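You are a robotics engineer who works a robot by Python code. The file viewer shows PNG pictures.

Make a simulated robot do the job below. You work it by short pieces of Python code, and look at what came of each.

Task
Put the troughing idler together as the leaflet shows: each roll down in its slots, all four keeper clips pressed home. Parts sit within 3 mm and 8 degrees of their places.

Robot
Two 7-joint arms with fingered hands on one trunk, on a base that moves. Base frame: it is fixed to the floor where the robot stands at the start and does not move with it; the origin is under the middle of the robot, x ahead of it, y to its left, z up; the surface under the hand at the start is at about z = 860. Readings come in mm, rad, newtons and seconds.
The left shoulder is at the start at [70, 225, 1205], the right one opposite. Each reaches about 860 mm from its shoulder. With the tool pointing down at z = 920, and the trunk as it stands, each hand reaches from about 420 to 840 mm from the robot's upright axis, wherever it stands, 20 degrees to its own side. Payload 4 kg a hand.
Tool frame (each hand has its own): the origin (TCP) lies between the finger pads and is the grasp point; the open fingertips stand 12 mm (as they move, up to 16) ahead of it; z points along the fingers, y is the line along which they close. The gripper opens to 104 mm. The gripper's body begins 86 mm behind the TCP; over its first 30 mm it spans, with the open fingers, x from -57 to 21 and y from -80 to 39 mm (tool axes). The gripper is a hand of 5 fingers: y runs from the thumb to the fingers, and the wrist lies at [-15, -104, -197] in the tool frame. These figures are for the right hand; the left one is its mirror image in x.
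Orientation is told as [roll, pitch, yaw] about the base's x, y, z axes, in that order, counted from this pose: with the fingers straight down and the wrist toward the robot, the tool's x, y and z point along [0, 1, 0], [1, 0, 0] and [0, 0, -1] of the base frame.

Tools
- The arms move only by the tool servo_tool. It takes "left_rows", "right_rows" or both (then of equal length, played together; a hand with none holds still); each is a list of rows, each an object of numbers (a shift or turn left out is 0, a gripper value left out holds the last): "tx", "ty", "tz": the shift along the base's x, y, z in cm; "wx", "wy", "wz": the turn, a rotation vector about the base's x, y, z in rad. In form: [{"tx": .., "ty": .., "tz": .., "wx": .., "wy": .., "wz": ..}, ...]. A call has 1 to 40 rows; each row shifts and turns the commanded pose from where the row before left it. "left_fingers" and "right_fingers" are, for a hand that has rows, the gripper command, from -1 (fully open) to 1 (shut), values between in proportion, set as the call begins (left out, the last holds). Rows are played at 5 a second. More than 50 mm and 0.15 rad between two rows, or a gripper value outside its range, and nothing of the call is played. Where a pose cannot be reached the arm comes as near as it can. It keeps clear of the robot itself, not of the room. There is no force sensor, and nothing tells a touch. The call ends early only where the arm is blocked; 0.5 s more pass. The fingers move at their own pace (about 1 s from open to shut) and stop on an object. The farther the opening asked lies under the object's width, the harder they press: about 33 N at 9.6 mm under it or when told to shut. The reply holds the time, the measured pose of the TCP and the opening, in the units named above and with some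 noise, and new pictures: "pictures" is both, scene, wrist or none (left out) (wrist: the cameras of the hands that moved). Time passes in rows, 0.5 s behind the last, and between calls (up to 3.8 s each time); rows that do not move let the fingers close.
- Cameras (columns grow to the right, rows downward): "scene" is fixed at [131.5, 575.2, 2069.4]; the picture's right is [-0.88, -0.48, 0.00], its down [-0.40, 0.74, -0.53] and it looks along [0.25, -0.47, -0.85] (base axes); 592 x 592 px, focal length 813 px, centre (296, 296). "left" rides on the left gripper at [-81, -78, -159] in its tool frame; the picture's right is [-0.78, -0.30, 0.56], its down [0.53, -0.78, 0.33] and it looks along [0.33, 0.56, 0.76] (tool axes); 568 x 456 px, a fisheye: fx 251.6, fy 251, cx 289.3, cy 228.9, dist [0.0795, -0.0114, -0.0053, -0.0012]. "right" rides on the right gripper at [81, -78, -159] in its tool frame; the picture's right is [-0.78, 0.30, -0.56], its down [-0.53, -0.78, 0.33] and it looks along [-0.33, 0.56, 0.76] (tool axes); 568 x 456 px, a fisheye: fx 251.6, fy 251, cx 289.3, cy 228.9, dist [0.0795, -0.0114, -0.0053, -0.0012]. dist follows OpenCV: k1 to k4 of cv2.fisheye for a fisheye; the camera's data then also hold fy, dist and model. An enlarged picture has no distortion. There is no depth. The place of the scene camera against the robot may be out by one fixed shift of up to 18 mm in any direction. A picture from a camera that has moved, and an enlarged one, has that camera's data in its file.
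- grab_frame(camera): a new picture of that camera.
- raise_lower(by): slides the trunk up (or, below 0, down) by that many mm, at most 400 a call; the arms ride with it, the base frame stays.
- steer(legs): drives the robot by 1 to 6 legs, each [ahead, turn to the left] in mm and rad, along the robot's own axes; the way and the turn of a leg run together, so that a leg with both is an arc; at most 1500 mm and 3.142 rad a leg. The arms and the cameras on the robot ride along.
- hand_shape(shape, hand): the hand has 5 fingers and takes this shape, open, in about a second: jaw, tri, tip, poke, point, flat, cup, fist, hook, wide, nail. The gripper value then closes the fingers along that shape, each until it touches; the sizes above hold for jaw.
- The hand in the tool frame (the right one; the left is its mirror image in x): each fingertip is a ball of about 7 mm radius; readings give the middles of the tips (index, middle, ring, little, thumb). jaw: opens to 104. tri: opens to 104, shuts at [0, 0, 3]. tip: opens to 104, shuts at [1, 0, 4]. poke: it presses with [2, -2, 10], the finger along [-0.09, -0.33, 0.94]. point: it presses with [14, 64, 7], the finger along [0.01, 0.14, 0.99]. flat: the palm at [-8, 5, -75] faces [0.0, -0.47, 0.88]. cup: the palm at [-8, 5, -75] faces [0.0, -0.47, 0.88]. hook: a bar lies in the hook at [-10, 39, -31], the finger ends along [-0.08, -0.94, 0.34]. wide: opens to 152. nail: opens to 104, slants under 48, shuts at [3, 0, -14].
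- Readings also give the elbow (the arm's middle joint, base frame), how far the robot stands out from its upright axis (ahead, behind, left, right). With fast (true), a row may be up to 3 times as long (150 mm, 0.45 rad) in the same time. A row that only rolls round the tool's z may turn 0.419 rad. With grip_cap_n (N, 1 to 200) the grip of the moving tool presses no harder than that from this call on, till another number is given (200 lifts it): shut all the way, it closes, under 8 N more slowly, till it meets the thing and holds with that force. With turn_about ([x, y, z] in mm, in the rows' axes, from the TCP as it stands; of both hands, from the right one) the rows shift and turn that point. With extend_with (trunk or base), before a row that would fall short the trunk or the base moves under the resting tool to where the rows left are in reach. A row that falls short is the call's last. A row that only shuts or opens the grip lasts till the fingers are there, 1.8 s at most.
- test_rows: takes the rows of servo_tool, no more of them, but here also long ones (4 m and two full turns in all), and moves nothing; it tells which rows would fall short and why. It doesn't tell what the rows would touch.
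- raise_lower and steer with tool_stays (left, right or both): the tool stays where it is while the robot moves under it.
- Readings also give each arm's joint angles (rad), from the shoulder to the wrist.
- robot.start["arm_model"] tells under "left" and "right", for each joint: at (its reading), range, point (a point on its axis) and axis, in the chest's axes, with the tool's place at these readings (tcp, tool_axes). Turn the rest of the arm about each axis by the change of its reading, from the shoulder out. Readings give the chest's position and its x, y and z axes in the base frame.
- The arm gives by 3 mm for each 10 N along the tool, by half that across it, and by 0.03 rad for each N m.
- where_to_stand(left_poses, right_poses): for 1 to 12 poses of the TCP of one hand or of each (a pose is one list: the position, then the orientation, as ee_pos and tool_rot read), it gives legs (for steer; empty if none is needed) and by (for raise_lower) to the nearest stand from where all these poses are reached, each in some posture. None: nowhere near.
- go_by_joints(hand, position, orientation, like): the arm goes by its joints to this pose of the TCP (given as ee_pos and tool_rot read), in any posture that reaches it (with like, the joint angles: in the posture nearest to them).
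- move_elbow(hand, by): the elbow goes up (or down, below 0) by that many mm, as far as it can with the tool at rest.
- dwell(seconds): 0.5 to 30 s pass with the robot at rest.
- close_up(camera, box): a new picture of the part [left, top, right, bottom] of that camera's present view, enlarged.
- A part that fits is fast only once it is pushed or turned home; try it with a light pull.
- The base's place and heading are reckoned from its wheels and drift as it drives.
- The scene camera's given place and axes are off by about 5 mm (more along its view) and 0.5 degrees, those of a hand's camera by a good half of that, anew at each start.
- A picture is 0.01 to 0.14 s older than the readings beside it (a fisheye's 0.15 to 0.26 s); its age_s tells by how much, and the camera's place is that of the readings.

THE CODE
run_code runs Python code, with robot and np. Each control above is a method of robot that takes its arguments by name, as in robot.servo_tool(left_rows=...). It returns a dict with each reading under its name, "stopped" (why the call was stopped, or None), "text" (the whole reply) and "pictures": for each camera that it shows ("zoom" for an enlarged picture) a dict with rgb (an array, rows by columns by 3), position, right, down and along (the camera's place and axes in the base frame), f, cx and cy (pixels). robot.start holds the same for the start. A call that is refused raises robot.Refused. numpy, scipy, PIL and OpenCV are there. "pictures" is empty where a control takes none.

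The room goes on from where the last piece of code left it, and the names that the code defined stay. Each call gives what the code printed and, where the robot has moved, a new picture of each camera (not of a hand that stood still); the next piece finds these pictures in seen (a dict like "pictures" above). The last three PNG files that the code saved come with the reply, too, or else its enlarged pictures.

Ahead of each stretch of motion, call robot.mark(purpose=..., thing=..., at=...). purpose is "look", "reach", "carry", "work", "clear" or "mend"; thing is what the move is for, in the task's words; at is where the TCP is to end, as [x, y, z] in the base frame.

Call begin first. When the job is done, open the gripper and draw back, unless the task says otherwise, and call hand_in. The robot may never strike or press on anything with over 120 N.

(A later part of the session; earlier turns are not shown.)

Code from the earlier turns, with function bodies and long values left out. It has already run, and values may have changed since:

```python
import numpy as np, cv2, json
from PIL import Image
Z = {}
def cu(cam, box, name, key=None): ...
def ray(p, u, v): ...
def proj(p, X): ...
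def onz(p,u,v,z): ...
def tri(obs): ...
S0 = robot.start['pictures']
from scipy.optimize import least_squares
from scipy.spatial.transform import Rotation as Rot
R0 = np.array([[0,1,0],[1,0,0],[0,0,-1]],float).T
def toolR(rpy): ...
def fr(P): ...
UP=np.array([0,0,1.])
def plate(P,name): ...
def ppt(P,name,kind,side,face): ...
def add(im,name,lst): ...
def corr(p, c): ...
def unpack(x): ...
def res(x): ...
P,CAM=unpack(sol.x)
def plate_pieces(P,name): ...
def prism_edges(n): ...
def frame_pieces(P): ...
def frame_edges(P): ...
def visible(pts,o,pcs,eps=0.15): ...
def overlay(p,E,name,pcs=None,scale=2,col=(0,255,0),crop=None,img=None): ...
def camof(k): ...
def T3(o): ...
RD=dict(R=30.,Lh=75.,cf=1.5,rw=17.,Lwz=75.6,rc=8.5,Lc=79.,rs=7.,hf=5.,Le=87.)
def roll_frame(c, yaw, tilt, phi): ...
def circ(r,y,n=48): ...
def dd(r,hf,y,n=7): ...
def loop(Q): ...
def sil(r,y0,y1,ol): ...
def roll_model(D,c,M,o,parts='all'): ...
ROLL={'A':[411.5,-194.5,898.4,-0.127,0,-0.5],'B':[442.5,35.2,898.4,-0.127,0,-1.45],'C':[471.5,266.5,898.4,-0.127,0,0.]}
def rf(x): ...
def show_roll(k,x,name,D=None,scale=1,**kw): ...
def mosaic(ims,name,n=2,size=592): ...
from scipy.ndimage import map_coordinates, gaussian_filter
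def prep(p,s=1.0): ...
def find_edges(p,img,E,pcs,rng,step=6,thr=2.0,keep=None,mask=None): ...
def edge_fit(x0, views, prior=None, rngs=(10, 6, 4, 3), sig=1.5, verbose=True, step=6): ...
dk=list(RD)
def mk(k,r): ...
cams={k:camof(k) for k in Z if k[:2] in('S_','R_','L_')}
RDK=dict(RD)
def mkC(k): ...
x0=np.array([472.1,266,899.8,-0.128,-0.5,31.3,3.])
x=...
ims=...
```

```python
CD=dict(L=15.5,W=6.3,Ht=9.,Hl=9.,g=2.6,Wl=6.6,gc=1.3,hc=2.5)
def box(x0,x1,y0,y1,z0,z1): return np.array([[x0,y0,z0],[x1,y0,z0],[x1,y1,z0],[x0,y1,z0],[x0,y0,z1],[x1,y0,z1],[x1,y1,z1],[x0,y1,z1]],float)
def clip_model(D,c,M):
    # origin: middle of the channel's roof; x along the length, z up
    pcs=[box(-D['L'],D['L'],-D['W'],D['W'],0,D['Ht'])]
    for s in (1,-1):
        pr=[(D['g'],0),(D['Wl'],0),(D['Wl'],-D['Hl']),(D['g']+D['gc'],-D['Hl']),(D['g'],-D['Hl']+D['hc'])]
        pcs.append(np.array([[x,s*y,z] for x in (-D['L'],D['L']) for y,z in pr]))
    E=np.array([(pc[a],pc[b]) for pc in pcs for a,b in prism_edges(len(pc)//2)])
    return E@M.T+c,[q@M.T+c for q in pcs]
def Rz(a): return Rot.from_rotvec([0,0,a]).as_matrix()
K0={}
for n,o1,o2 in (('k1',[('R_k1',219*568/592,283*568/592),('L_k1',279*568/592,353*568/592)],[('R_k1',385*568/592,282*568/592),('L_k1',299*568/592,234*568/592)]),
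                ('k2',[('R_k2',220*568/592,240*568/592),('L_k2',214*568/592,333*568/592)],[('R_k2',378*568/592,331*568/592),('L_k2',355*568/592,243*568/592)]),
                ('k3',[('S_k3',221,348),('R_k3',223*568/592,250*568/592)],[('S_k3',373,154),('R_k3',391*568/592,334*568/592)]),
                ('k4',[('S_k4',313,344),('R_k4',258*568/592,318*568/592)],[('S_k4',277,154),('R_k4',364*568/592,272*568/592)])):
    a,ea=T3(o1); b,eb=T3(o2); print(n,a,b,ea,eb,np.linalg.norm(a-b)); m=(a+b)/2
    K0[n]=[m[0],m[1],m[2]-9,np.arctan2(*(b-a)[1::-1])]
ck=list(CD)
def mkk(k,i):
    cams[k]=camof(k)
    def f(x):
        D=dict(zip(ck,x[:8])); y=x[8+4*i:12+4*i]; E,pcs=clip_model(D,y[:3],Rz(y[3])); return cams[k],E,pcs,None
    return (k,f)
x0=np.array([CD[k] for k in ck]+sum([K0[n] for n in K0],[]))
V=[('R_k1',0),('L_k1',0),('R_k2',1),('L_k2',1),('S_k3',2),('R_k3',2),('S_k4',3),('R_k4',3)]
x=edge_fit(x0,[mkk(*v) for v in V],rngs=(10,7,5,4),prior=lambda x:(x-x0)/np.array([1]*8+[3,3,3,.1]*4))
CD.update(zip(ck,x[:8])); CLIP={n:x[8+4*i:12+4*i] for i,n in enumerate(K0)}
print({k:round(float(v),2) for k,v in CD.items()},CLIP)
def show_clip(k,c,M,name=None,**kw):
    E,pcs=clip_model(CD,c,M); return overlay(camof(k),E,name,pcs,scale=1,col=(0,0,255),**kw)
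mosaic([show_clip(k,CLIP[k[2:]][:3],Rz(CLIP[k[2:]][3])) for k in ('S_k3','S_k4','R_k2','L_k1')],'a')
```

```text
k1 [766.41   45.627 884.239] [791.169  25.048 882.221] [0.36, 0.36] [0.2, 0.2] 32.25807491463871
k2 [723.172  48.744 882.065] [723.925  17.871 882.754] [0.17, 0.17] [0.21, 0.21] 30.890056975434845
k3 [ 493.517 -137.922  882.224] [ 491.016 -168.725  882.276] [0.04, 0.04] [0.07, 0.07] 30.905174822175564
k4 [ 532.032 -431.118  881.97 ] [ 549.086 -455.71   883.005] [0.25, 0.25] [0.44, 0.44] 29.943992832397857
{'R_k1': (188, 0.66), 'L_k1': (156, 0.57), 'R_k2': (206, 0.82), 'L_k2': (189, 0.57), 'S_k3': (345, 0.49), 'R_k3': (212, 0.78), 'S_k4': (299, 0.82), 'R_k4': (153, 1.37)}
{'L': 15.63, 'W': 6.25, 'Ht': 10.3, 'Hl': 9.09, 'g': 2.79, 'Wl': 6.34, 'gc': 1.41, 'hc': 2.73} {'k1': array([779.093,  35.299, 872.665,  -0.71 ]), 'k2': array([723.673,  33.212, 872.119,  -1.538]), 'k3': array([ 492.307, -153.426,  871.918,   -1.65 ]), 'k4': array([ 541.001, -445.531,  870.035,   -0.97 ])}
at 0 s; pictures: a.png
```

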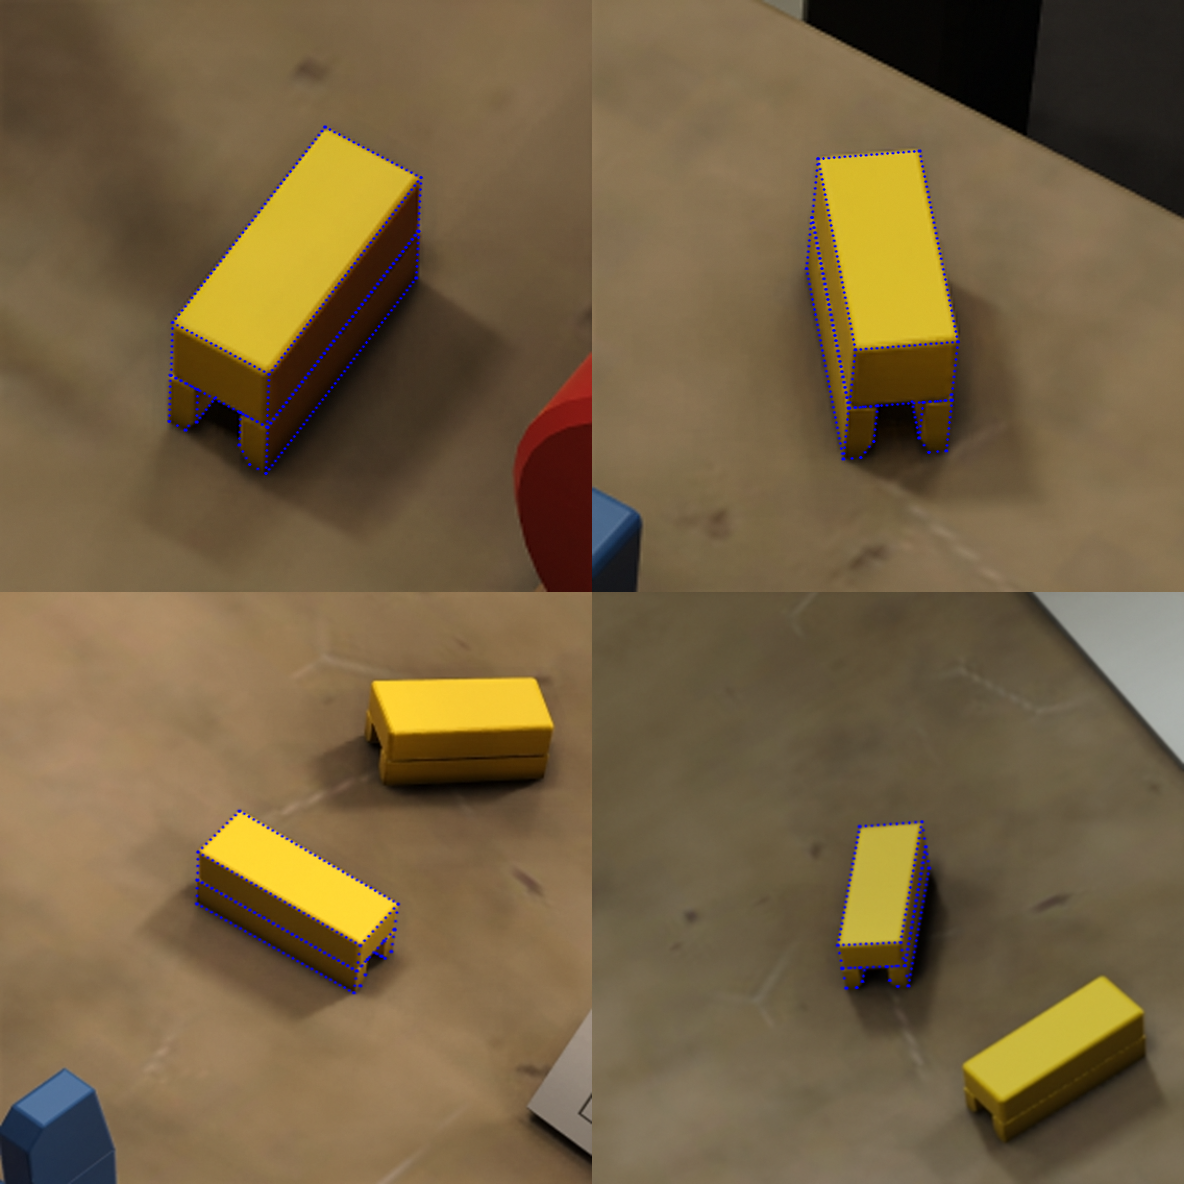

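```python
def loc(X,c,yaw=-0.128): return Rz(-yaw)@(np.asarray(X)-np.array(c[:3]))
for z in (868.4,876):
    print(z,[loc(onz(camof('S_B'),u,v,z),ROLL['B']) for u,v in ((233,590),(592,138),(0,545),(458,0),(258,547),(483,262),(236,535))])
print([loc(onz(camof('R_AB'),u,v,868.4),ROLL['B']) for u,v in ((176,254),(393,351),(302,78),(555,212))])
S0c={'S':corr(S0['scene'],CAM['S']),'R':corr(S0['right'],CAM['R']),'L':corr(S0['left'],CAM['L'])}
print('leaflet bottom-left',T3([('L_clips',490,285),('R_k2',528*568/592,517*568/592)]))
print('leaflet top-left',tri([(S0c['S'],85,132),(S0c['R'],248,67),(S0c['L'],408,39)]))
print('leaflet bottom-right',onz(S0c['S'],314,131,863))
print('table corner near right',onz(S0c['S'],486,193,863),' near left',onz(camof('L_C'),94,379,863))
cu('scene',[262,372,312,422],'a'); cu('scene',[375,225,425,275],'b')
AM=robot.start['arm_model']
def FK(hand,q,chest=np.array([0.1,-0.9,1204.5]),allp=False):
    m=AM[hand]; R=np.eye(3); t=np.zeros(3); pts=[]
    for i in range(7):
        p=np.array(m['point'][i]); pts.append(R@p+t+chest)
        Ri=Rot.from_rotvec(np.array(m['axis'][i])/np.linalg.norm(m['axis'][i])*(q[i]-m['at'][i])).as_matrix()
        t=R@(p-Ri@p)+t; R=R@Ri
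    out=(R@np.array(m['tcp'])+t+chest, R@np.array(m['tool_axes']).T)
    return out+(np.array(pts),) if allp else out
def IK(hand,p,M,q0,chest=np.array([0.1,-0.9,1204.5]),w=1.0):
    rg=np.array(AM[hand]['range']); q0=np.clip(q0,rg[:,0]+.02,rg[:,1]-.02)
    def r(q):
        a,B=FK(hand,q,chest); return np.concatenate([a-p,200*Rot.from_matrix(B@M.T).as_rotvec(),w*(q-q0)])
    s=least_squares(r,q0,bounds=(rg[:,0]+.01,rg[:,1]-.01)); return s.x,np.linalg.norm(s.fun[:6])
```

```text
868.4 [array([-32.81 ,  72.139, -31.424]), array([ -31.89 , -119.528,  -31.424]), array([ 32.17 , 101.259, -31.424]), array([  31.826, -137.001,  -31.424]), array([-30.519,  56.5  , -31.424]), array([-29.518, -62.654, -31.424]), array([-22.871,  57.195, -31.424])]
876 [array([-34.983,  74.885, -23.824]), array([ -34.068, -115.557,  -23.824]), array([ 29.582, 103.819, -23.824]), array([  29.241, -132.919,  -23.824]), array([-32.706,  59.347, -23.824]), array([-31.711, -59.046, -23.824]), array([-25.107,  60.037, -23.824])]
[array([-31.186, -72.989, -31.424]), array([ -30.917, -157.101,  -31.424]), array([ 31.407, -58.244, -31.424]), array([  31.354, -174.203,  -31.424])]
leaflet bottom-left (array([713.936, -21.875, 866.407]), [0.02, 0.02])
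leaflet top-left (array([ 858.678,  -38.935, 1128.119]), [1.28, 3.62, 2.84])
leaflet bottom-right [ 665.64  -436.122  863.   ]
table corner near right [ 305.496 -450.893  863.   ]  near left [412.627 375.465 863.   ]
at 0 s; pictures: a.png, b.png
```

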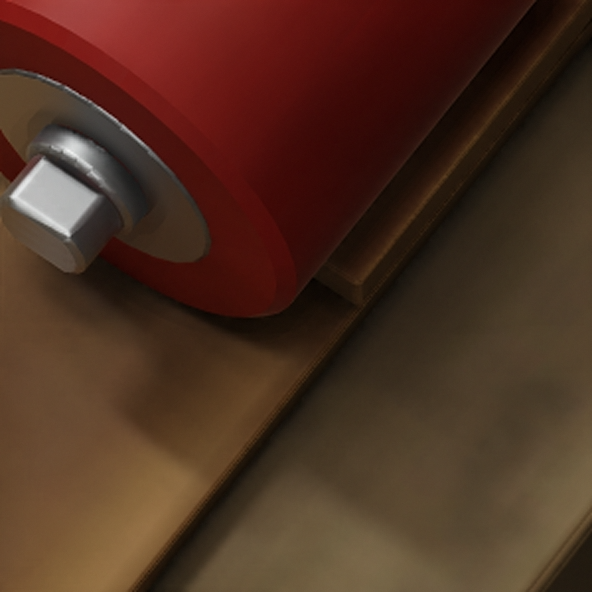

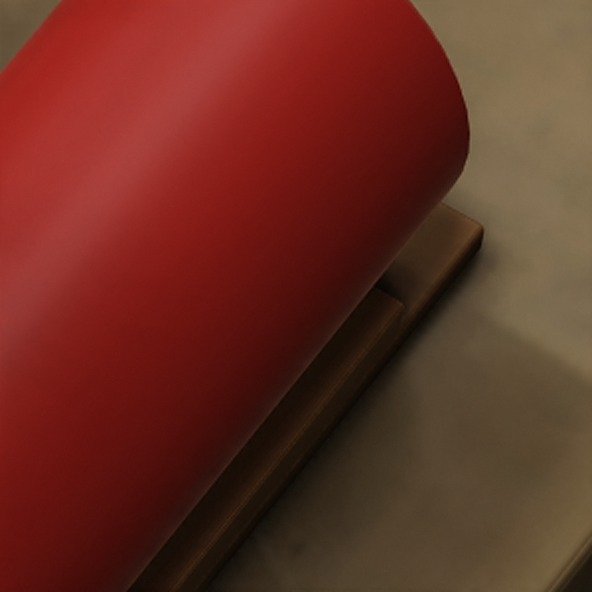

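```python
from scipy.spatial.transform import Slerp
from scipy.interpolate import CubicSpline, PchipInterpolator
D2R=np.pi/180
def Ry(a): return Rot.from_rotvec([0,a,0]).as_matrix()
def seat(P,which):
    n1,n2={'C':('CL','CR'),'L':('OL','WL'),'R':('WR','OR')}[which]
    c1,ew,up,n=plate(P,n1); c2=plate(P,n2)[0]
    return (c1+c2)/2+up*RD['rs'], np.stack([ew,n,up],1)
LAST=robot.start
CMD={h:(np.array(AM[h]['tcp'])+np.array([0.1,-0.9,1204.5]),R0.copy()) for h in ('left','right')}
def rowof(a,b):
    t=(b[0]-a[0])/10; w=Rot.from_matrix(b[1]@a[1].T).as_rotvec()
    return dict(tx=float(t[0]),ty=float(t[1]),tz=float(t[2]),wx=float(w[0]),wy=float(w[1]),wz=float(w[2]))
def rows_of(start,poses):
    ps=[start]+list(poses); return [rowof(a,b) for a,b in zip(ps[:-1],ps[1:])]
def test(h,poses):
    r=robot.test_rows(**{h+'_rows':rows_of(CMD[h],poses)}); print(r['text']); return r
def rollgrasp(r,th,off=(0,0,0)):
    # off: the roll's centre in the tool frame
    c,M=roll_frame(ROLL[r][:3],ROLL[r][3],0,0); Mt=M@Ry(th)@R0
    return c-Mt@np.array(off,float),Mt
def rollplace(w,th,off=(0,0,0),up=0):
    c,M=seat(P,w); Mt=M@Ry(th)@R0
    return c+M[:,2]*up-Mt@np.array(off,float),Mt
def lift(p,d): return (p[0]+np.array(d,float) if np.ndim(d) else p[0]+UP*d,p[1])
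for w in 'CLR': print(w,seat(P,w)[0])
gC=rollgrasp('C',-18*D2R); pC=rollplace('C',(-18+33.4)*D2R)
gB=rollgrasp('B',26*D2R); pB=rollplace('L',(26-94.2)*D2R)
gA=rollgrasp('A',20*D2R); pA=rollplace('R',(20-54.7)*D2R)
test('left',[lift(gC,80),gC,lift(gC,120),lift(pC,60),pC,lift(pC,100),lift(gB,100),gB,lift(gB,120),lift(pB,60),pB])
test('right',[lift(gA,80),gA,lift(gA,120),lift(pA,60),pA])
for h,ps in (('left',[gC,pC,gB,pB]),('right',[gA,pA])):
    q=np.array(AM[h]['at'])
    for p in ps:
        q,e=IK(h,*p,q); print(h,p[0],q,round(e,1),FK(h,q,allp=True)[2][[3,5]].round())
```

```text
C [603.629 -70.588 946.489]
L [626.861 111.62  982.438]
R [ 580.396 -252.796  982.438]
every row is in reach
left fingertips at the last pose, as now bent (base frame): [[648.0, 86.0, 1030.0], [651.0, 101.0, 1037.0], [650.0, 117.0, 1045.0], [633.0, 132.0, 1054.0], [609.0, 134.0, 931.0]]
right hand would fall short: row 5 (row 5: joint 3, 5 at its end (1 is at the shoulder); short by 51.0 mm and 0.0 rad; another posture of the arm reaches the last pose; with extend_with the robot looks for a place from which the rows are in reach)
right fingertips at the last pose, as now bent (base frame): [[632.0, -242.0, 1009.0], [631.0, -258.0, 1015.0], [627.0, -273.0, 1024.0], [613.0, -280.0, 1043.0], [532.0, -258.0, 950.0]]
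left [471.926 266.018 899.5  ] [ 0.515  1.318 -1.014  2.305  0.15  -0.867  1.279] 0.0 [[ 128.  539. 1124.]
 [ 315.  301. 1055.]]
left [603.629 -70.588 946.489] [ 1.189 -0.039 -1.056  1.139  0.698 -1.593  0.823] 0.0 [[ 379.  194. 1091.]
 [ 558.  -50. 1164.]]
left [442.535  34.979 899.824] [ 0.905  0.348 -1.042  1.863  0.83  -1.861  1.046] 0.0 [[ 325.  320. 1017.]
 [ 437.   51. 1123.]]
left [626.861 111.62  982.438] [ 0.995  0.732 -1.62   1.839 -0.996 -1.105  1.681] 0.0 [[ 287.  430. 1063.]
 [ 409.  162.  965.]]
right [ 412.942 -196.027  899.588] [ 1.018  0.966 -1.237  2.215 -2.18   1.569 -1.84 ] 0.0 [[ 246. -487. 1104.]
 [ 381. -207. 1121.]]
right [ 580.396 -252.796  982.438] [ 2.041  0.591 -2.556  2.133 -2.852  1.375 -1.185] 14.8 [[ 327. -401. 1317.]
 [ 395. -193. 1096.]]
at 0 s; pictures: scene
```

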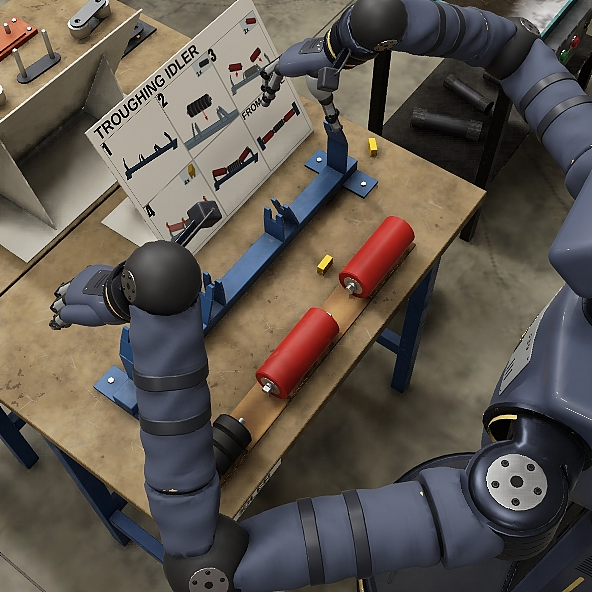

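```python
def scan(h,p,dz=0,n=40,seed=0):
    rg=np.array(AM[h]['range']); rs_=np.random.default_rng(seed); out=[]
    for i in range(n):
        q,e=IK(h,*p,rs_.uniform(rg[:,0],rg[:,1]),chest=np.array([0.1,-0.9,1204.5+dz]),w=0.3)
        if e<0.5: out.append((q,np.minimum(q-rg[:,0],rg[:,1]-q).min(),FK(h,q,np.array([0.1,-0.9,1204.5+dz]),True)[2][3]))
    return out
pA=rollplace('R',(26-54.7)*D2R); gA=rollgrasp('A',26*D2R)
for dz in (0,-100,100):
    print('dz',dz)
    for q,m,el in sorted(scan('right',pA,dz,30),key=lambda t:t[2][2]):
        if q[5]>0: print(q,round(m,2),el.round())
test('right',[lift(gA,80),gA,lift(gA,120),lift(pA,60),pA])
test('left',[lift(pC,100),lift(gA,80),gA,lift(gA,120),lift(pA,60),pA])
```

```text
dz 0
[ 1.985  0.706 -2.447  2.131 -2.852  1.333 -1.324] 0.01 [ 314. -430. 1295.]
[ 1.985  0.706 -2.448  2.131 -2.852  1.333 -1.323] 0.01 [ 314. -430. 1295.]
[ 1.985  0.706 -2.448  2.131 -2.852  1.333 -1.323] 0.01 [ 314. -430. 1295.]
[ 1.985  0.706 -2.448  2.131 -2.852  1.333 -1.323] 0.01 [ 314. -430. 1295.]
[-1.142  2.449  0.673  2.131 -2.848  1.328 -1.305] 0.01 [ 315. -427. 1299.]
dz -100
[ 1.187  0.914 -1.128  2.187 -2.852  1.588 -2.204] 0.01 [ 273. -476. 1032.]
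[ 1.187  0.914 -1.128  2.187 -2.852  1.588 -2.204] 0.01 [ 273. -476. 1032.]
[ 1.505  0.964 -1.501  2.187 -2.763  1.52  -2.011] 0.1 [ 274. -486. 1093.]
[ 1.862  0.935 -1.914  2.187 -2.682  1.43  -1.808] 0.18 [ 274. -480. 1159.]
[-0.932  2.348  0.804  2.187 -2.608  1.296 -1.556] 0.22 [ 272. -451. 1238.]
dz 100
[ 0.456  0.728 -0.849  1.973  2.852  1.26  -2.223] 0.01 [ 195. -434. 1080.]
every row is in reach
right fingertips at the last pose, as now bent (base frame): [[634.0, -244.0, 1004.0], [634.0, -260.0, 1010.0], [630.0, -275.0, 1019.0], [618.0, -282.0, 1039.0], [529.0, -256.0, 954.0]]
every row is in reach
left fingertips at the last pose, as now bent (base frame): [[633.0, -255.0, 1008.0], [636.0, -240.0, 1002.0], [637.0, -223.0, 1000.0], [628.0, -202.0, 1009.0], [529.0, -256.0, 954.0]]
at 0 s; pictures: scene
```

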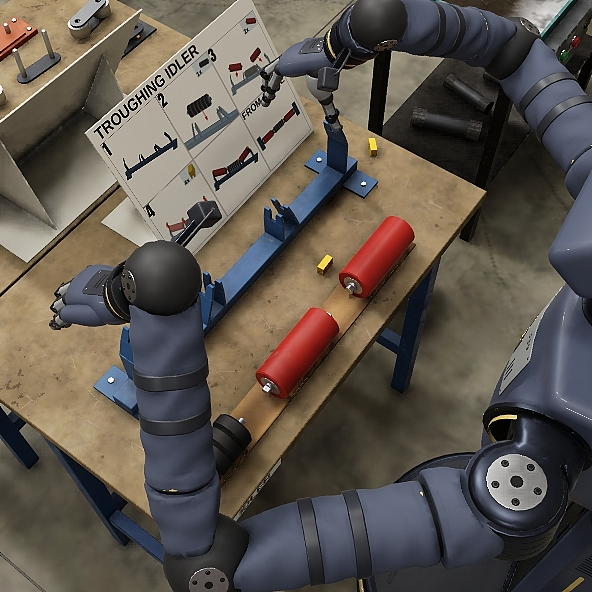

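```python
def best(h,p,dz=0,flip=None,n=14):
    rg=np.array(AM[h]['range']); ch=np.array([0.1,-0.9,1204.5+dz]); res_=[]
    for q0 in ([1.0,.7,-1.,1.8,1.,-1.5,.9],[1.4,.7,-1.6,1.8,0.,-1.3,1.5],[.5,.5,-.5,1.8,.5,-1.3,0],[1.8,.6,-2,1.8,.5,-1.5,1.5]):
        q0=np.array(q0)
        if flip: q0[4]-=np.pi*.85; q0[5]*=-1; q0[6]-=np.pi
        q0=np.clip(q0,rg[:,0]+.02,rg[:,1]-.02)
        def r(q):
            a,B=FK(h,q,ch); m=np.minimum(q-rg[:,0],rg[:,1]-q)
            return np.concatenate([a-p[0],200*Rot.from_matrix(B@p[1].T).as_rotvec(),2*np.maximum(0,.7-m)**2,.1*(q-q0)])
        s=least_squares(r,q0,bounds=(rg[:,0]+.005,rg[:,1]-.005)); q=s.x
        if (q[5]>0)==bool(flip): res_.append((round(float(np.linalg.norm(s.fun[:6])),1)//1,-round(float(np.minimum(q-rg[:,0],rg[:,1]-q).min()),2),tuple(q.round(2)),tuple(FK(h,q,ch,True)[2][3].round())))
    if not res_: return None
    b=sorted(res_)[0]; return b[0],-b[1],np.array(b[2]),np.array(b[3])
def clipgrasp(k,add=0): return (CLIP[k][:3]+UP*8,Rz(CLIP[k][3]+add)@R0)
def clipplace(n):
    c,ew,up,nn=plate(P,n); return (c+up*(P['Hs']+8),np.stack([ew,nn,up],1)@R0)
for nm,p in (('gA',gA),('pA',pA),('k3',clipgrasp('k3',np.pi)),('k4',clipgrasp('k4')),('k4+',clipgrasp('k4',np.pi)),('CR',clipplace('CR')),('OR',clipplace('OR'))):
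    for dz in (0,-60): print(nm,dz,'flip',best('right',p,dz,True),'\n        norm',best('right',p,dz,False))
for nm,p in (('gC',gC),('pC',pC),('gB',gB),('pB',pB),('k1',clipgrasp('k1')),('k2',clipgrasp('k2')),('CL',clipplace('CL')),('OL',clipplace('OL'))):
    for dz in (0,-60): print(nm,dz,best('left',p,dz,False))
```

```text
gA 0 flip (0.0, 0.38, array([ 1.24,  0.97, -1.47,  2.14, -2.  ,  1.48, -1.84]), array([ 263., -486., 1141.])) 
        norm (0.0, 0.38, array([ 1.23,  0.97, -1.46,  2.14,  1.14, -1.48,  1.3 ]), array([ 263., -486., 1139.]))
gA -60 flip (0.0, 0.34, array([ 1.53,  0.98, -1.6 ,  2.17, -1.81,  1.48, -1.81]), array([ 269., -490., 1136.])) 
        norm (0.0, 0.34, array([ 1.53,  0.98, -1.6 ,  2.17,  1.33, -1.49,  1.33]), array([ 269., -490., 1135.]))
pA 0 flip (0.0, 0.01, array([ 1.97,  0.72, -2.42,  2.13, -2.86,  1.34, -1.34]), array([ 312., -434., 1290.])) 
        norm (0.0, 0.38, array([ 0.35,  0.41, -0.37,  2.13, -0.23, -1.39,  0.34]), array([ 193., -352.,  925.]))
pA -60 flip (0.0, 0.12, array([ 1.97,  0.85, -2.2 ,  2.18, -2.75,  1.37, -1.6 ]), array([ 285., -464., 1224.])) 
        norm (0.0, 0.34, array([ 0.44,  0.19, -0.2 ,  2.18, -0.24, -1.51,  0.03]), array([ 226., -285.,  859.]))
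k3 0 flip (56.0, 0.01, array([ 1.95,  0.68, -2.56,  1.98, -1.98,  0.13, -3.  ]), array([ 321., -424., 1288.])) 
        norm (0.0, 0.8, array([ 0.9 ,  0.83, -1.04,  1.72,  1.6 , -1.16, -0.82]), array([ 261., -458., 1067.]))
k3 -60 flip (66.0, 0.01, array([ 2.12,  0.7 , -2.56,  2.08, -1.88,  0.2 , -3.  ]), array([ 300., -430., 1265.])) 
        norm (0.0, 0.74, array([ 0.98,  0.84, -0.98,  1.77,  1.64, -1.27, -0.73]), array([ 269., -461., 1025.]))
k4 0 flip (0.0, 0.54, array([ 1.57,  1.14, -1.97,  1.74, -2.33,  1.27, -1.31]), array([ 226., -517., 1196.])) 
        norm (0.0, 0.64, array([ 1.25,  1.16, -1.56,  1.74,  0.73, -1.37,  1.73]), array([ 212., -521., 1157.]))
k4 -60 flip (0.0, 0.62, array([ 1.69,  1.18, -1.94,  1.8 , -2.24,  1.37, -1.4 ]), array([ 213., -524., 1155.])) 
        norm (0.0, 0.63, array([ 1.68,  1.18, -1.92,  1.8 ,  0.89, -1.38,  1.74]), array([ 213., -524., 1153.]))
k4+ 0 flip None 
        norm (0.0, 0.24, array([ 1.44,  0.7 , -1.98,  0.47,  2.38, -1.77, -2.47]), array([ 331., -424., 1162.]))
k4+ -60 flip None 
        norm (0.0, 0.2, array([ 1.6 ,  0.77, -2.05,  0.61,  2.41, -1.81, -2.38]), array([ 320., -442., 1142.]))
CR 0 flip (0.0, 0.68, array([ 1.73,  0.67, -1.89,  1.82, -2.16,  1.18, -1.69]), array([ 338., -416., 1243.])) 
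        norm (0.0, 0.7, array([ 1.69,  0.68, -1.83,  1.82,  0.96, -1.22,  1.43]), array([ 337., -419., 1230.]))
CR -60 flip (0.0, 0.69, array([ 1.83,  0.68, -1.83,  1.82, -2.03,  1.25, -1.77]), array([ 330., -419., 1209.])) 
        norm (0.0, 0.69, array([ 1.77,  0.69, -1.75,  1.82,  1.08, -1.3 ,  1.35]), array([ 332., -422., 1194.]))
OR 0 flip (0.0, 0.62, array([ 1.91,  0.95, -1.94,  1.89, -2.14,  1.39, -2.11]), array([ 268., -483., 1267.])) 
        norm (0.0, 0.62, array([ 1.9 ,  0.95, -1.93,  1.9 ,  1.  , -1.39,  1.03]), array([ 268., -483., 1266.]))
OR -60 flip (0.0, 0.58, array([ 2.07,  0.93, -1.96,  1.86, -2.01,  1.43, -2.19]), array([ 261., -479., 1239.])) 
        norm (0.0, 0.58, array([ 2.06,  0.93, -1.95,  1.86,  1.13, -1.43,  0.96]), array([ 261., -479., 1238.]))
gC 0 (0.0, 0.21, array([-0.14,  0.47,  0.06,  2.3 ,  0.4 , -1.16,  0.18]), array([ 49., 376., 912.]))
gC -60 (0.0, 0.12, array([-0.  ,  0.54,  0.08,  2.39,  0.47, -1.36,  0.25]), array([ 90., 395., 863.]))
pC 0 (0.0, 0.44, array([ 1.44,  0.04, -1.48,  1.14,  1.1 , -1.38,  0.99]), array([ 398.,  217., 1162.]))
pC -60 (0.0, 0.44, array([ 1.54,  0.04, -1.46,  1.15,  1.19, -1.45,  0.98]), array([ 400.,  217., 1138.]))
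gB 0 (0.0, 0.65, array([ 1.51,  0.45, -1.76,  1.86,  1.27, -1.34,  1.34]), array([ 375.,  349., 1183.]))
gB -60 (0.0, 0.62, array([ 1.66,  0.46, -1.74,  1.89,  1.42, -1.37,  1.33]), array([ 374.,  352., 1168.]))
pB 0 (0.0, 0.67, array([ 0.92,  0.73, -1.53,  1.84, -1.02, -1.06,  1.65]), array([ 277.,  430., 1049.]))
pB -60 (0.0, 0.55, array([ 0.2 ,  0.17, -0.33,  1.96, -0.41, -0.33,  0.22]), array([154., 273., 828.]))
k1 0 (14.0, 0.09, array([ 1.34, -0.11, -1.21,  0.13,  1.54, -0.79, -0.65]), array([ 389.,  169., 1138.]))
k1 -60 (7.0, 0.09, array([ 1.43, -0.12, -1.01,  0.13,  1.33, -0.92, -0.61]), array([ 394.,  169., 1109.]))
k2 0 (28.0, 0.09, array([ 1.34, -0.08, -0.96,  0.13,  1.57, -1.21, -1.51]), array([ 391.,  181., 1141.]))
k2 -60 (22.0, 0.09, array([ 1.42, -0.09, -0.69,  0.13,  1.31, -1.33, -1.45]), array([ 396.,  181., 1110.]))
CL 0 (0.0, 0.75, array([ 1.62,  0.35, -1.74,  1.57,  1.  , -1.16,  1.26]), array([ 386.,  319., 1216.]))
CL -60 (0.0, 0.76, array([ 1.7 ,  0.36, -1.66,  1.57,  1.09, -1.25,  1.19]), array([ 384.,  322., 1182.]))
OL 0 (0.0, 0.71, array([ 1.81,  0.59, -1.83,  1.65,  1.03, -1.3 ,  0.93]), array([ 348.,  392., 1266.]))
OL -60 (0.0, 0.64, array([ 1.9 ,  0.59, -1.78,  1.62,  1.13, -1.36,  0.85]), array([ 342.,  390., 1233.]))
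at 0 s; pictures: none, as the robot has not moved
```

```python
def path(start,wps,n=None,v=36.,w=0.11,ease=(True,True)):
    ps=[start]+list(wps)
    d=[max(np.linalg.norm(b[0]-a[0])/v,Rot.from_matrix(b[1]@a[1].T).magnitude()/w,1e-3) for a,b in zip(ps[:-1],ps[1:])]
    s=np.concatenate([[0],np.cumsum(d)])
    fp=PchipInterpolator(s,np.array([p[0] for p in ps]))
    Rm=ps[len(ps)//2][1]
    fr_=PchipInterpolator(s,np.array([Rot.from_matrix(p[1]@Rm.T).as_rotvec() for p in ps]))
    pose=lambda t:(fp(t),Rot.from_rotvec(fr_(t)).as_matrix()@Rm)
    tt=np.linspace(0,s[-1],300); pp=[pose(t) for t in tt]
    dl=np.concatenate([[0],np.cumsum([max(np.linalg.norm(b[0]-a[0])/v,Rot.from_matrix(b[1]@a[1].T).magnitude()/w,1e-7) for a,b in zip(pp[:-1],pp[1:])])])
    if n is None: n=int(np.ceil(dl[-1]+ (1.0*ease[0]+1.5*ease[1] if dl[-1]>1 else dl[-1])))
    n=max(n,1); i=np.arange(n)+.5; vel=np.ones(n)
    if ease[0]: vel=np.minimum(vel,(i+.3)/2.2)
    if ease[1]: vel=np.minimum(vel,(n-i+.2)/3.0)
    u=np.cumsum(vel)/vel.sum()*dl[-1]
    return [pose(t) for t in np.interp(u,dl,tt)]
def meas(h,r=None):
    r=r or LAST; return np.array(r[h+'_ee_pos'],float),toolR(r[h+'_tool_rot'])
def status(r,hs):
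    for h in hs:
        m=meas(h,r)
        print(h,'pos',m[0],'err',m[0]-CMD[h][0],'rot err',Rot.from_matrix(m[1]@CMD[h][1].T).as_rotvec(),'open',r[h+'_opening'],'\n   q',r[h+'_joint angles'],'elbow',r[h+'_elbow'],'\n   tips',r[h+'_fingertips'])
    print('t',r['time'],'stopped',r['stopped'],'chest',r['chest position'])
def gval(op): return float(np.clip(1-2*op/104.,-1,1))
def play(left=None,right=None,lf=None,rf_=None,quiet=False,**kw):
    global LAST
    a={}; n=max(len(left or []),len(right or []))
    for h,ps,f in (('left',left,lf),('right',right,rf_)):
        if ps:
            ps=list(ps)+[ps[-1]]*(n-len(ps)); a[h+'_rows']=rows_of(CMD[h],ps)
            if f is not None: a[h+'_fingers']=f
    r=robot.servo_tool(**a,**kw); LAST=r
    for h,ps in (('left',left),('right',right)):
        if ps: CMD[h]=ps[-1]
    if r['stopped']: print('STOPPED',r['text'])
    if not quiet: status(r,[h for h,ps in (('left',left),('right',right)) if ps])
    return r
def back(p,d): return (p[0]-p[1][:,2]*d,p[1])
def mark(purpose,thing,p): robot.mark(purpose=purpose,thing=thing,at=[float(v) for v in (p[0] if isinstance(p,tuple) else p)])
thC=-16*D2R
gC=rollgrasp('C',thC,(0,0,3)); preC=back(gC,62)
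gA=rollgrasp('A',24*D2R,(-4,0,8)); waitA=(gA[0]+np.array([-5,-25,135]),gA[1])
pl=path(CMD['left'],[back(gC,130),preC]); pr=path(CMD['right'],[waitA],n=len(pl))
print(len(pl), robot.test_rows(left_rows=rows_of(CMD['left'],pl),right_rows=rows_of(CMD['right'],pr))['text'])
mark('reach','black centre roll',preC)
r=play(pl,pr,lf=gval(86),rf_=gval(78)); print(r['text'])
```

```text
12 left hand would fall short: row 8 (row 8: joint 4 at its end (1 is at the shoulder); short by 22.0 mm and 0.017 rad; another posture of the arm reaches the last pose; with extend_with the robot looks for a place from which the rows are in reach)
left fingertips at the last pose, as now bent (base frame): [[510.0, 256.0, 975.0], [513.0, 273.0, 975.0], [515.0, 290.0, 979.0], [509.0, 306.0, 996.0], [398.0, 276.0, 944.0]]
right fingertips at the last pose, as now bent (base frame): [[464.0, -217.0, 1016.0], [462.0, -234.0, 1014.0], [461.0, -251.0, 1018.0], [465.0, -267.0, 1036.0], [357.0, -210.0, 1064.0]]
left pos [ 440.1  273.6 1067.3] err [-14.049   5.343 105.318] rot err [-0.003  0.016  0.005] open 85.0 
   q [0.887, 1.508, -0.744, 2.512, 0.932, -1.121, 1.005] elbow [106.8, 552.7, 1194.2] 
   tips [[-6.2, 49.6, 4.4], [10.8, 49.8, 3.5], [26.7, 49.6, -0.2], [43.3, 50.9, -15.9], [0.3, -51.5, 3.6]]
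right pos [ 451.2 -209.9 1081.6] err [39.519  7.576 39.703] rot err [-0.004 -0.11   0.035] open 78.1 
   q [1.477, 0.948, -1.122, 2.1, -1.752, 1.792, -1.974] elbow [277.3, -479.1, 1190.2] 
   tips [[6.6, 45.4, 4.3], [-9.9, 45.7, 4.0], [-27.1, 47.5, -0.1], [-42.8, 48.5, -14.3], [-0.1, -46.1, 2.6]]
t 2.2 stopped None chest [-1.0, -0.1, 1201.4]
time: 2.2
left_ee_pos: [440.1, 273.6, 1067.3]
left_tool_rot: [-0.005, -0.264, -0.119]
left_opening: 85.0
left_shape: jaw
left_fingertips: [[-6.2, 49.6, 4.4], [10.8, 49.8, 3.5], [26.7, 49.6, -0.2], [43.3, 50.9, -15.9], [0.3, -51.5, 3.6]]
left_joint angles: [0.887, 1.508, -0.744, 2.512, 0.932, -1.121, 1.005]
left_elbow: [106.8, 552.7, 1194.2]
left hand out of reach, approached as far as the arm can: row 8 (row 8: joint 4 at its end (1 is at the shoulder); short by 23.0 mm and 0.017 rad)
right_ee_pos: [451.2, -209.9, 1081.6]
right_tool_rot: [0.009, 0.309, -0.09]
right_opening: 78.1
right_shape: jaw
right_fingertips: [[6.6, 45.4, 4.3], [-9.9, 45.7, 4.0], [-27.1, 47.5, -0.1], [-42.8, 48.5, -14.3], [-0.1, -46.1, 2.6]]
right_joint angles: [1.477, 0.948, -1.122, 2.1, -1.752, 1.792, -1.974]
right_elbow: [277.3, -479.1, 1190.2]
left joints allow a turn about the tool's z of: [4.014, 0.0]
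right joints allow a turn about the tool's z of: [5.411, -0.873]
trunk travel left (down, up): [-700.0, 240.0]
robot x, y, heading: [1.7, -0.8, 0.001]
stands out: [531.0, 270.0, 622.0, 556.0]
chest position: [-1.0, -0.1, 1201.4]
chest axes: [[1.0, 0.0, -0.0002], [0.0, 1.0, -0.0002], [0.0002, 0.0002, 1.0]]
at 2 s; pictures: scene, right, left
```

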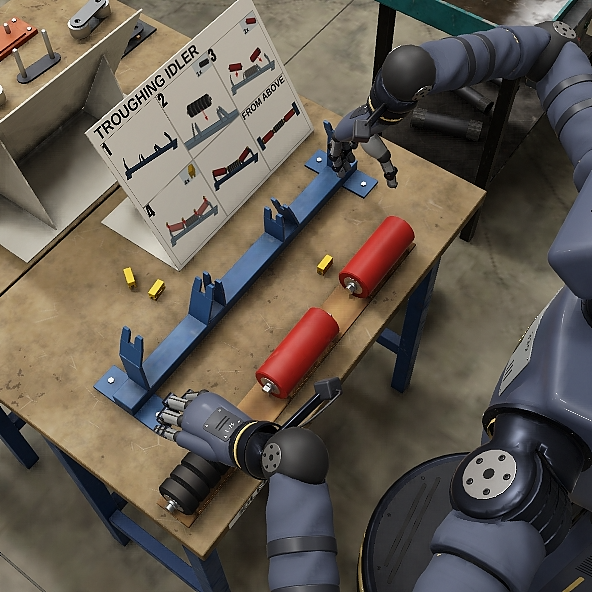

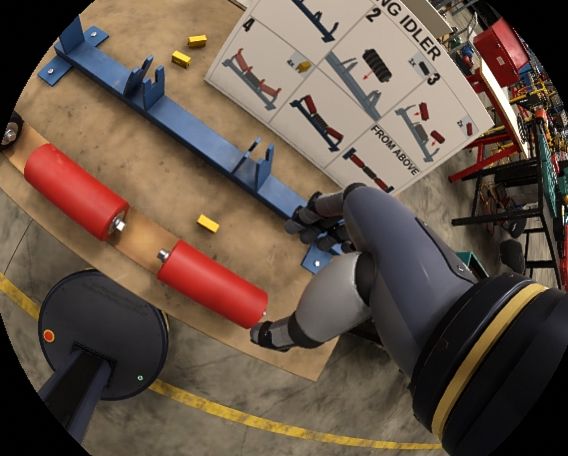

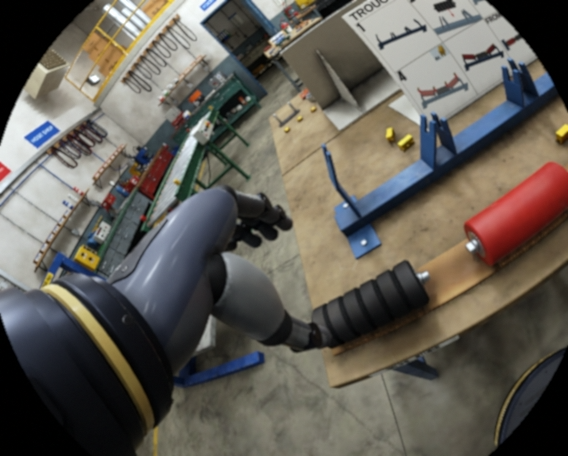

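```python
print(robot.test_rows(left_rows=[{'tx':0}],right_rows=[{'tx':0}])['text'])
for h in ('left','right'):
    m=meas(h); print(h,(np.array(LAST[h+'_fingertips'])@m[1].T+m[0]).round(1).tolist())
print(pl[7][0],pr[7][0])
CN={'S':'scene','R':'right','L':'left'}
FULL={}
def grab(tag,cs='SRL'):
    for c in cs:
        r=robot.grab_frame(camera=CN[c]); FULL[c]=r['pictures'][CN[c]]; Z[f'{c}_{tag}_full']=FULL[c]
    return r
def zoomat(c,X,size,key,name=None):
    p=corr(FULL[c],CAM[c]); X=np.asarray(X,float); H,W=p['rgb'].shape[:2]
    pts=proj(p,X+np.array([[a,b,d] for a in(-1,1) for b in(-1,1) for d in(-1,1)])*size/2/1.3); uv=proj(p,X)
    if not(0<uv[0]<W and 0<uv[1]<H): return None
    h=max(np.abs(pts-uv).max(),12)
    if c!='S' and (X-p['position'])@p['along']/np.linalg.norm(X-p['position'])<0.5: return None
    b=[max(0,uv[0]-h),max(0,uv[1]-h),min(W,uv[0]+h),min(H,uv[1]+h)]
    return cu(CN[c],b,name,key)
def post(n,h=8): c,ew,up,nn=plate(P,n); return c+up*h
r=grab('1'); print(r.keys())
SPOT={'cl':(post('CL',0)+post('WL',0))/2,'cr':(post('CR',0)+post('WR',0))/2,'ol':post('OL',0),'or':post('OR',0)}
got=[]
for c in 'SRL':
    for k,X in SPOT.items():
        if zoomat(c,X,85,f'{c}_1_{k}') is not None: got.append(f'{c}_1_{k}')
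print(got)
mosaic([overlay(camof(k),frame_edges(P),None,frame_pieces(P),scale=1) for k in got],'a',n=4,size=400)
```

```text
every row is in reach
left fingertips at the last pose, as now bent (base frame): [[489.0, 261.0, 1077.0], [491.0, 278.0, 1077.0], [492.0, 294.0, 1081.0], [491.0, 310.0, 1097.0], [393.0, 279.0, 1052.0]]
right fingertips at the last pose, as now bent (base frame): [[494.0, -207.0, 1064.0], [493.0, -224.0, 1064.0], [494.0, -240.0, 1067.0], [497.0, -257.0, 1080.0], [406.0, -205.0, 1093.0]]
left [[488.0, 261.6, 1076.0], [490.0, 278.5, 1076.9], [490.8, 294.4, 1080.3], [490.0, 311.3, 1095.7], [391.7, 279.7, 1050.4]]
right [[493.6, -207.1, 1063.8], [492.4, -223.5, 1063.8], [493.8, -241.0, 1067.0], [497.6, -257.2, 1080.1], [406.7, -206.0, 1093.1]]
[ 436.213  270.549 1045.362] [ 451.55  -210.406 1081.215]
dict_keys(['stopped', 'text', 'taken', 'pictures'])
['S_1_cl', 'S_1_cr', 'S_1_ol', 'S_1_or', 'R_1_cl', 'R_1_cr', 'R_1_or', 'L_1_cl', 'L_1_cr', 'L_1_ol']
at 2 s; pictures: scene, a.png
```

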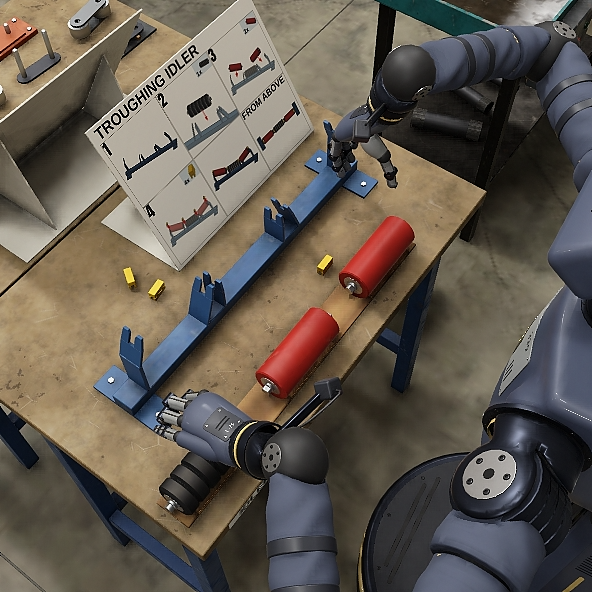

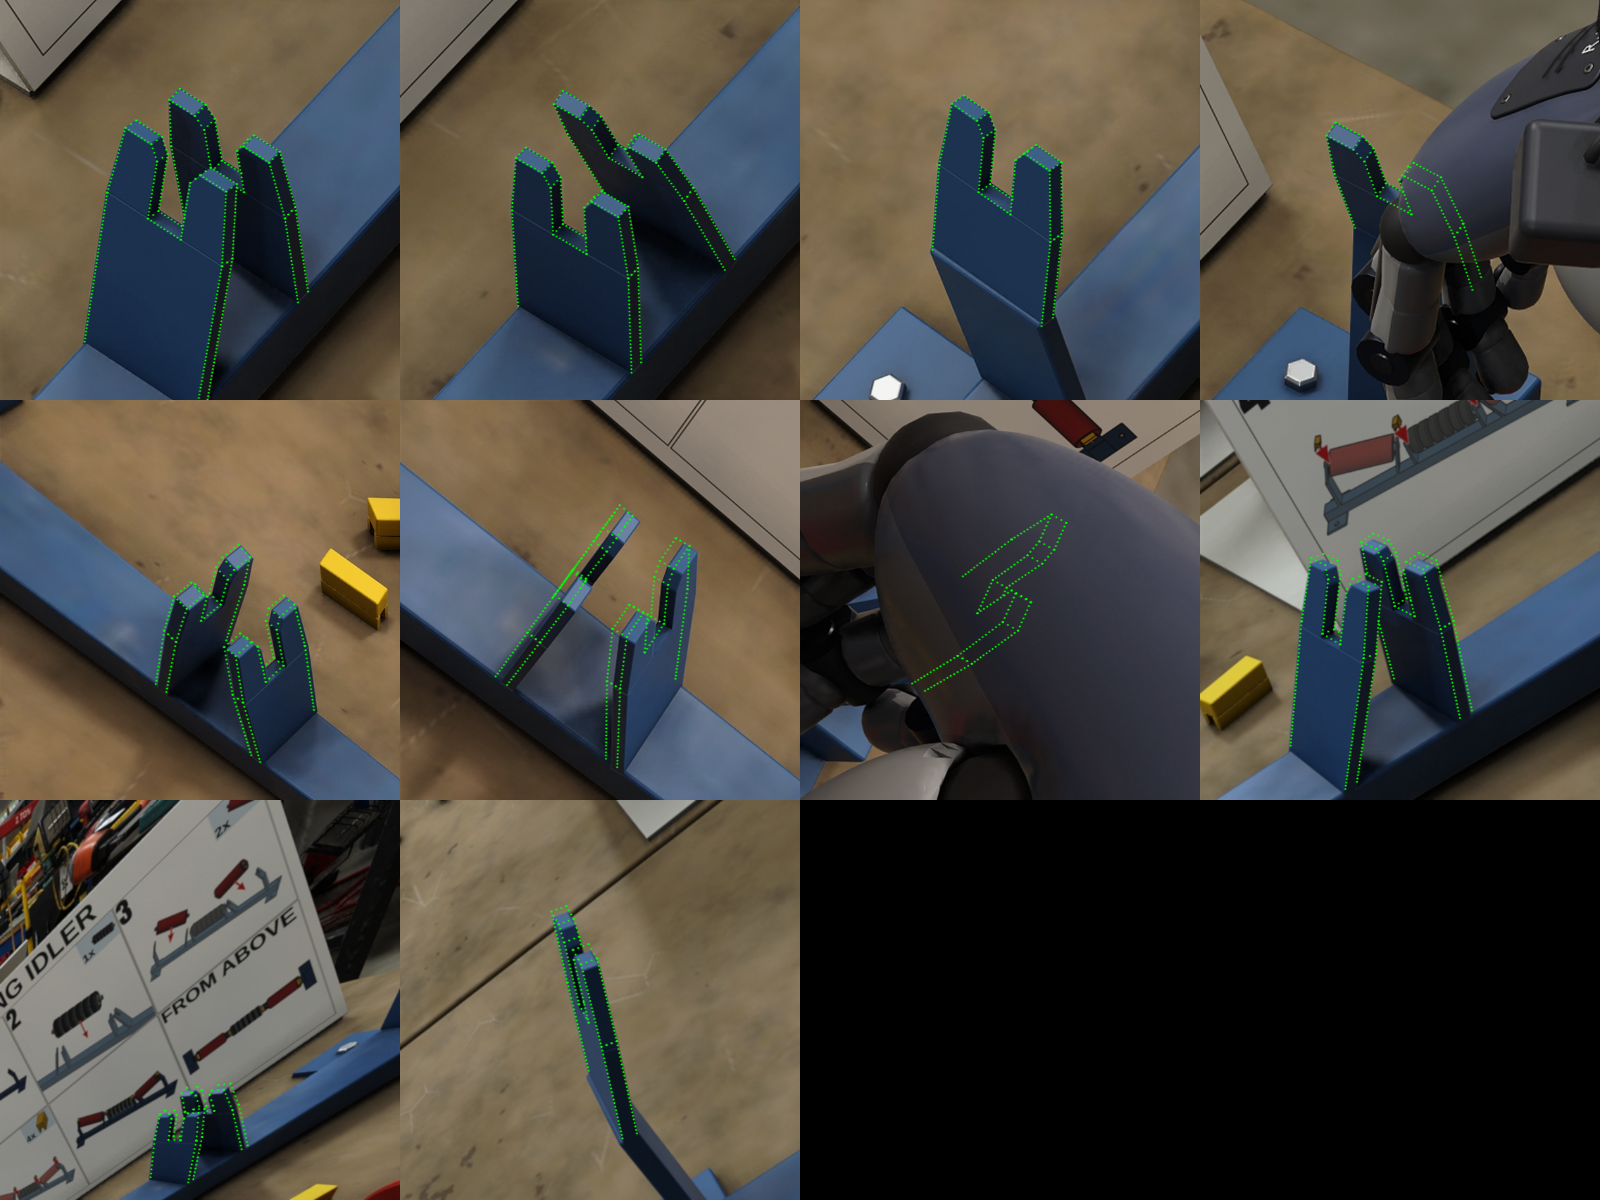

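```python
for k in ['R_1_full','R_1_cl','R_1_cr','L_1_full','L_1_cl','L_1_ol']: print(k,Z[k]['position'],Z[k]['along'].round(4).tolist())
print(LAST['right_ee_pos'],seen['right']['position'] if 'right' in seen else None)
for c,h in (('R','right'),('L','left')):
    for rr,pp in ((robot.start,S0[h]),(LAST,FULL[c])):
        m=meas(h,rr); print(h,m[1].T@(pp['position']-m[0]),m[1].T@pp['along'],m[1].T@pp['right'])
def rollend(r,s,d=80): c,M=rf(ROLL[r]); return c+M[:,1]*s*d
for c,r_,s in (('S','C',1),('L','C',-1),('L','B',1),('R','B',-1),('R','A',1),('R','A',-1)):
    zoomat(c,rollend(r_,s),60,f'{c}_1_{r_}{s}')
zoomat('L',ROLL['C'][:3],150,'L_1_C'); zoomat('R',ROLL['A'][:3],150,'R_1_A')
ks=[('S_1_C1','C'),('L_1_C-1','C'),('L_1_B1','B'),('R_1_B-1','B'),('R_1_A1','A'),('R_1_A-1','A'),('L_1_C','C'),('R_1_A','A')]
mosaic([show_roll(k,ROLL[r_],None,RDK if r_=='C' else RD) for k,r_ in ks],'a',n=4,size=400)
```

```text
R_1_full [ 434.1 -129.1 1259.4] [0.2656, -0.3538, -0.8968]
R_1_cl [ 434.1 -129.1 1259.4] [0.2656, -0.3538, -0.8968]
R_1_cr [ 434.1 -129.1 1259.4] [0.2656, -0.3538, -0.8968]
L_1_full [ 314.5  206.8 1201. ] [0.7702, 0.2414, -0.5905]
L_1_cl [ 314.5  206.8 1201. ] [0.7702, 0.2414, -0.5905]
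L_1_ol [ 314.5  206.8 1201. ] [0.7702, 0.2414, -0.5905]
[451.2, -209.9, 1081.6] [ 434.1 -129.1 1259.4]
right [  82.4    -76.241 -159.276] [-0.334  0.555  0.762] [-0.776  0.297 -0.556]
right [  80.391  -77.212 -161.274] [-0.335  0.555  0.761] [-0.777  0.294 -0.557]
left [ -81.018  -77.859 -158.861] [0.334 0.556 0.761] [-0.775 -0.297  0.558]
left [ -82.035  -77.847 -159.133] [0.335 0.557 0.76 ] [-0.775 -0.296  0.558]
at 2 s; pictures: a.png
```

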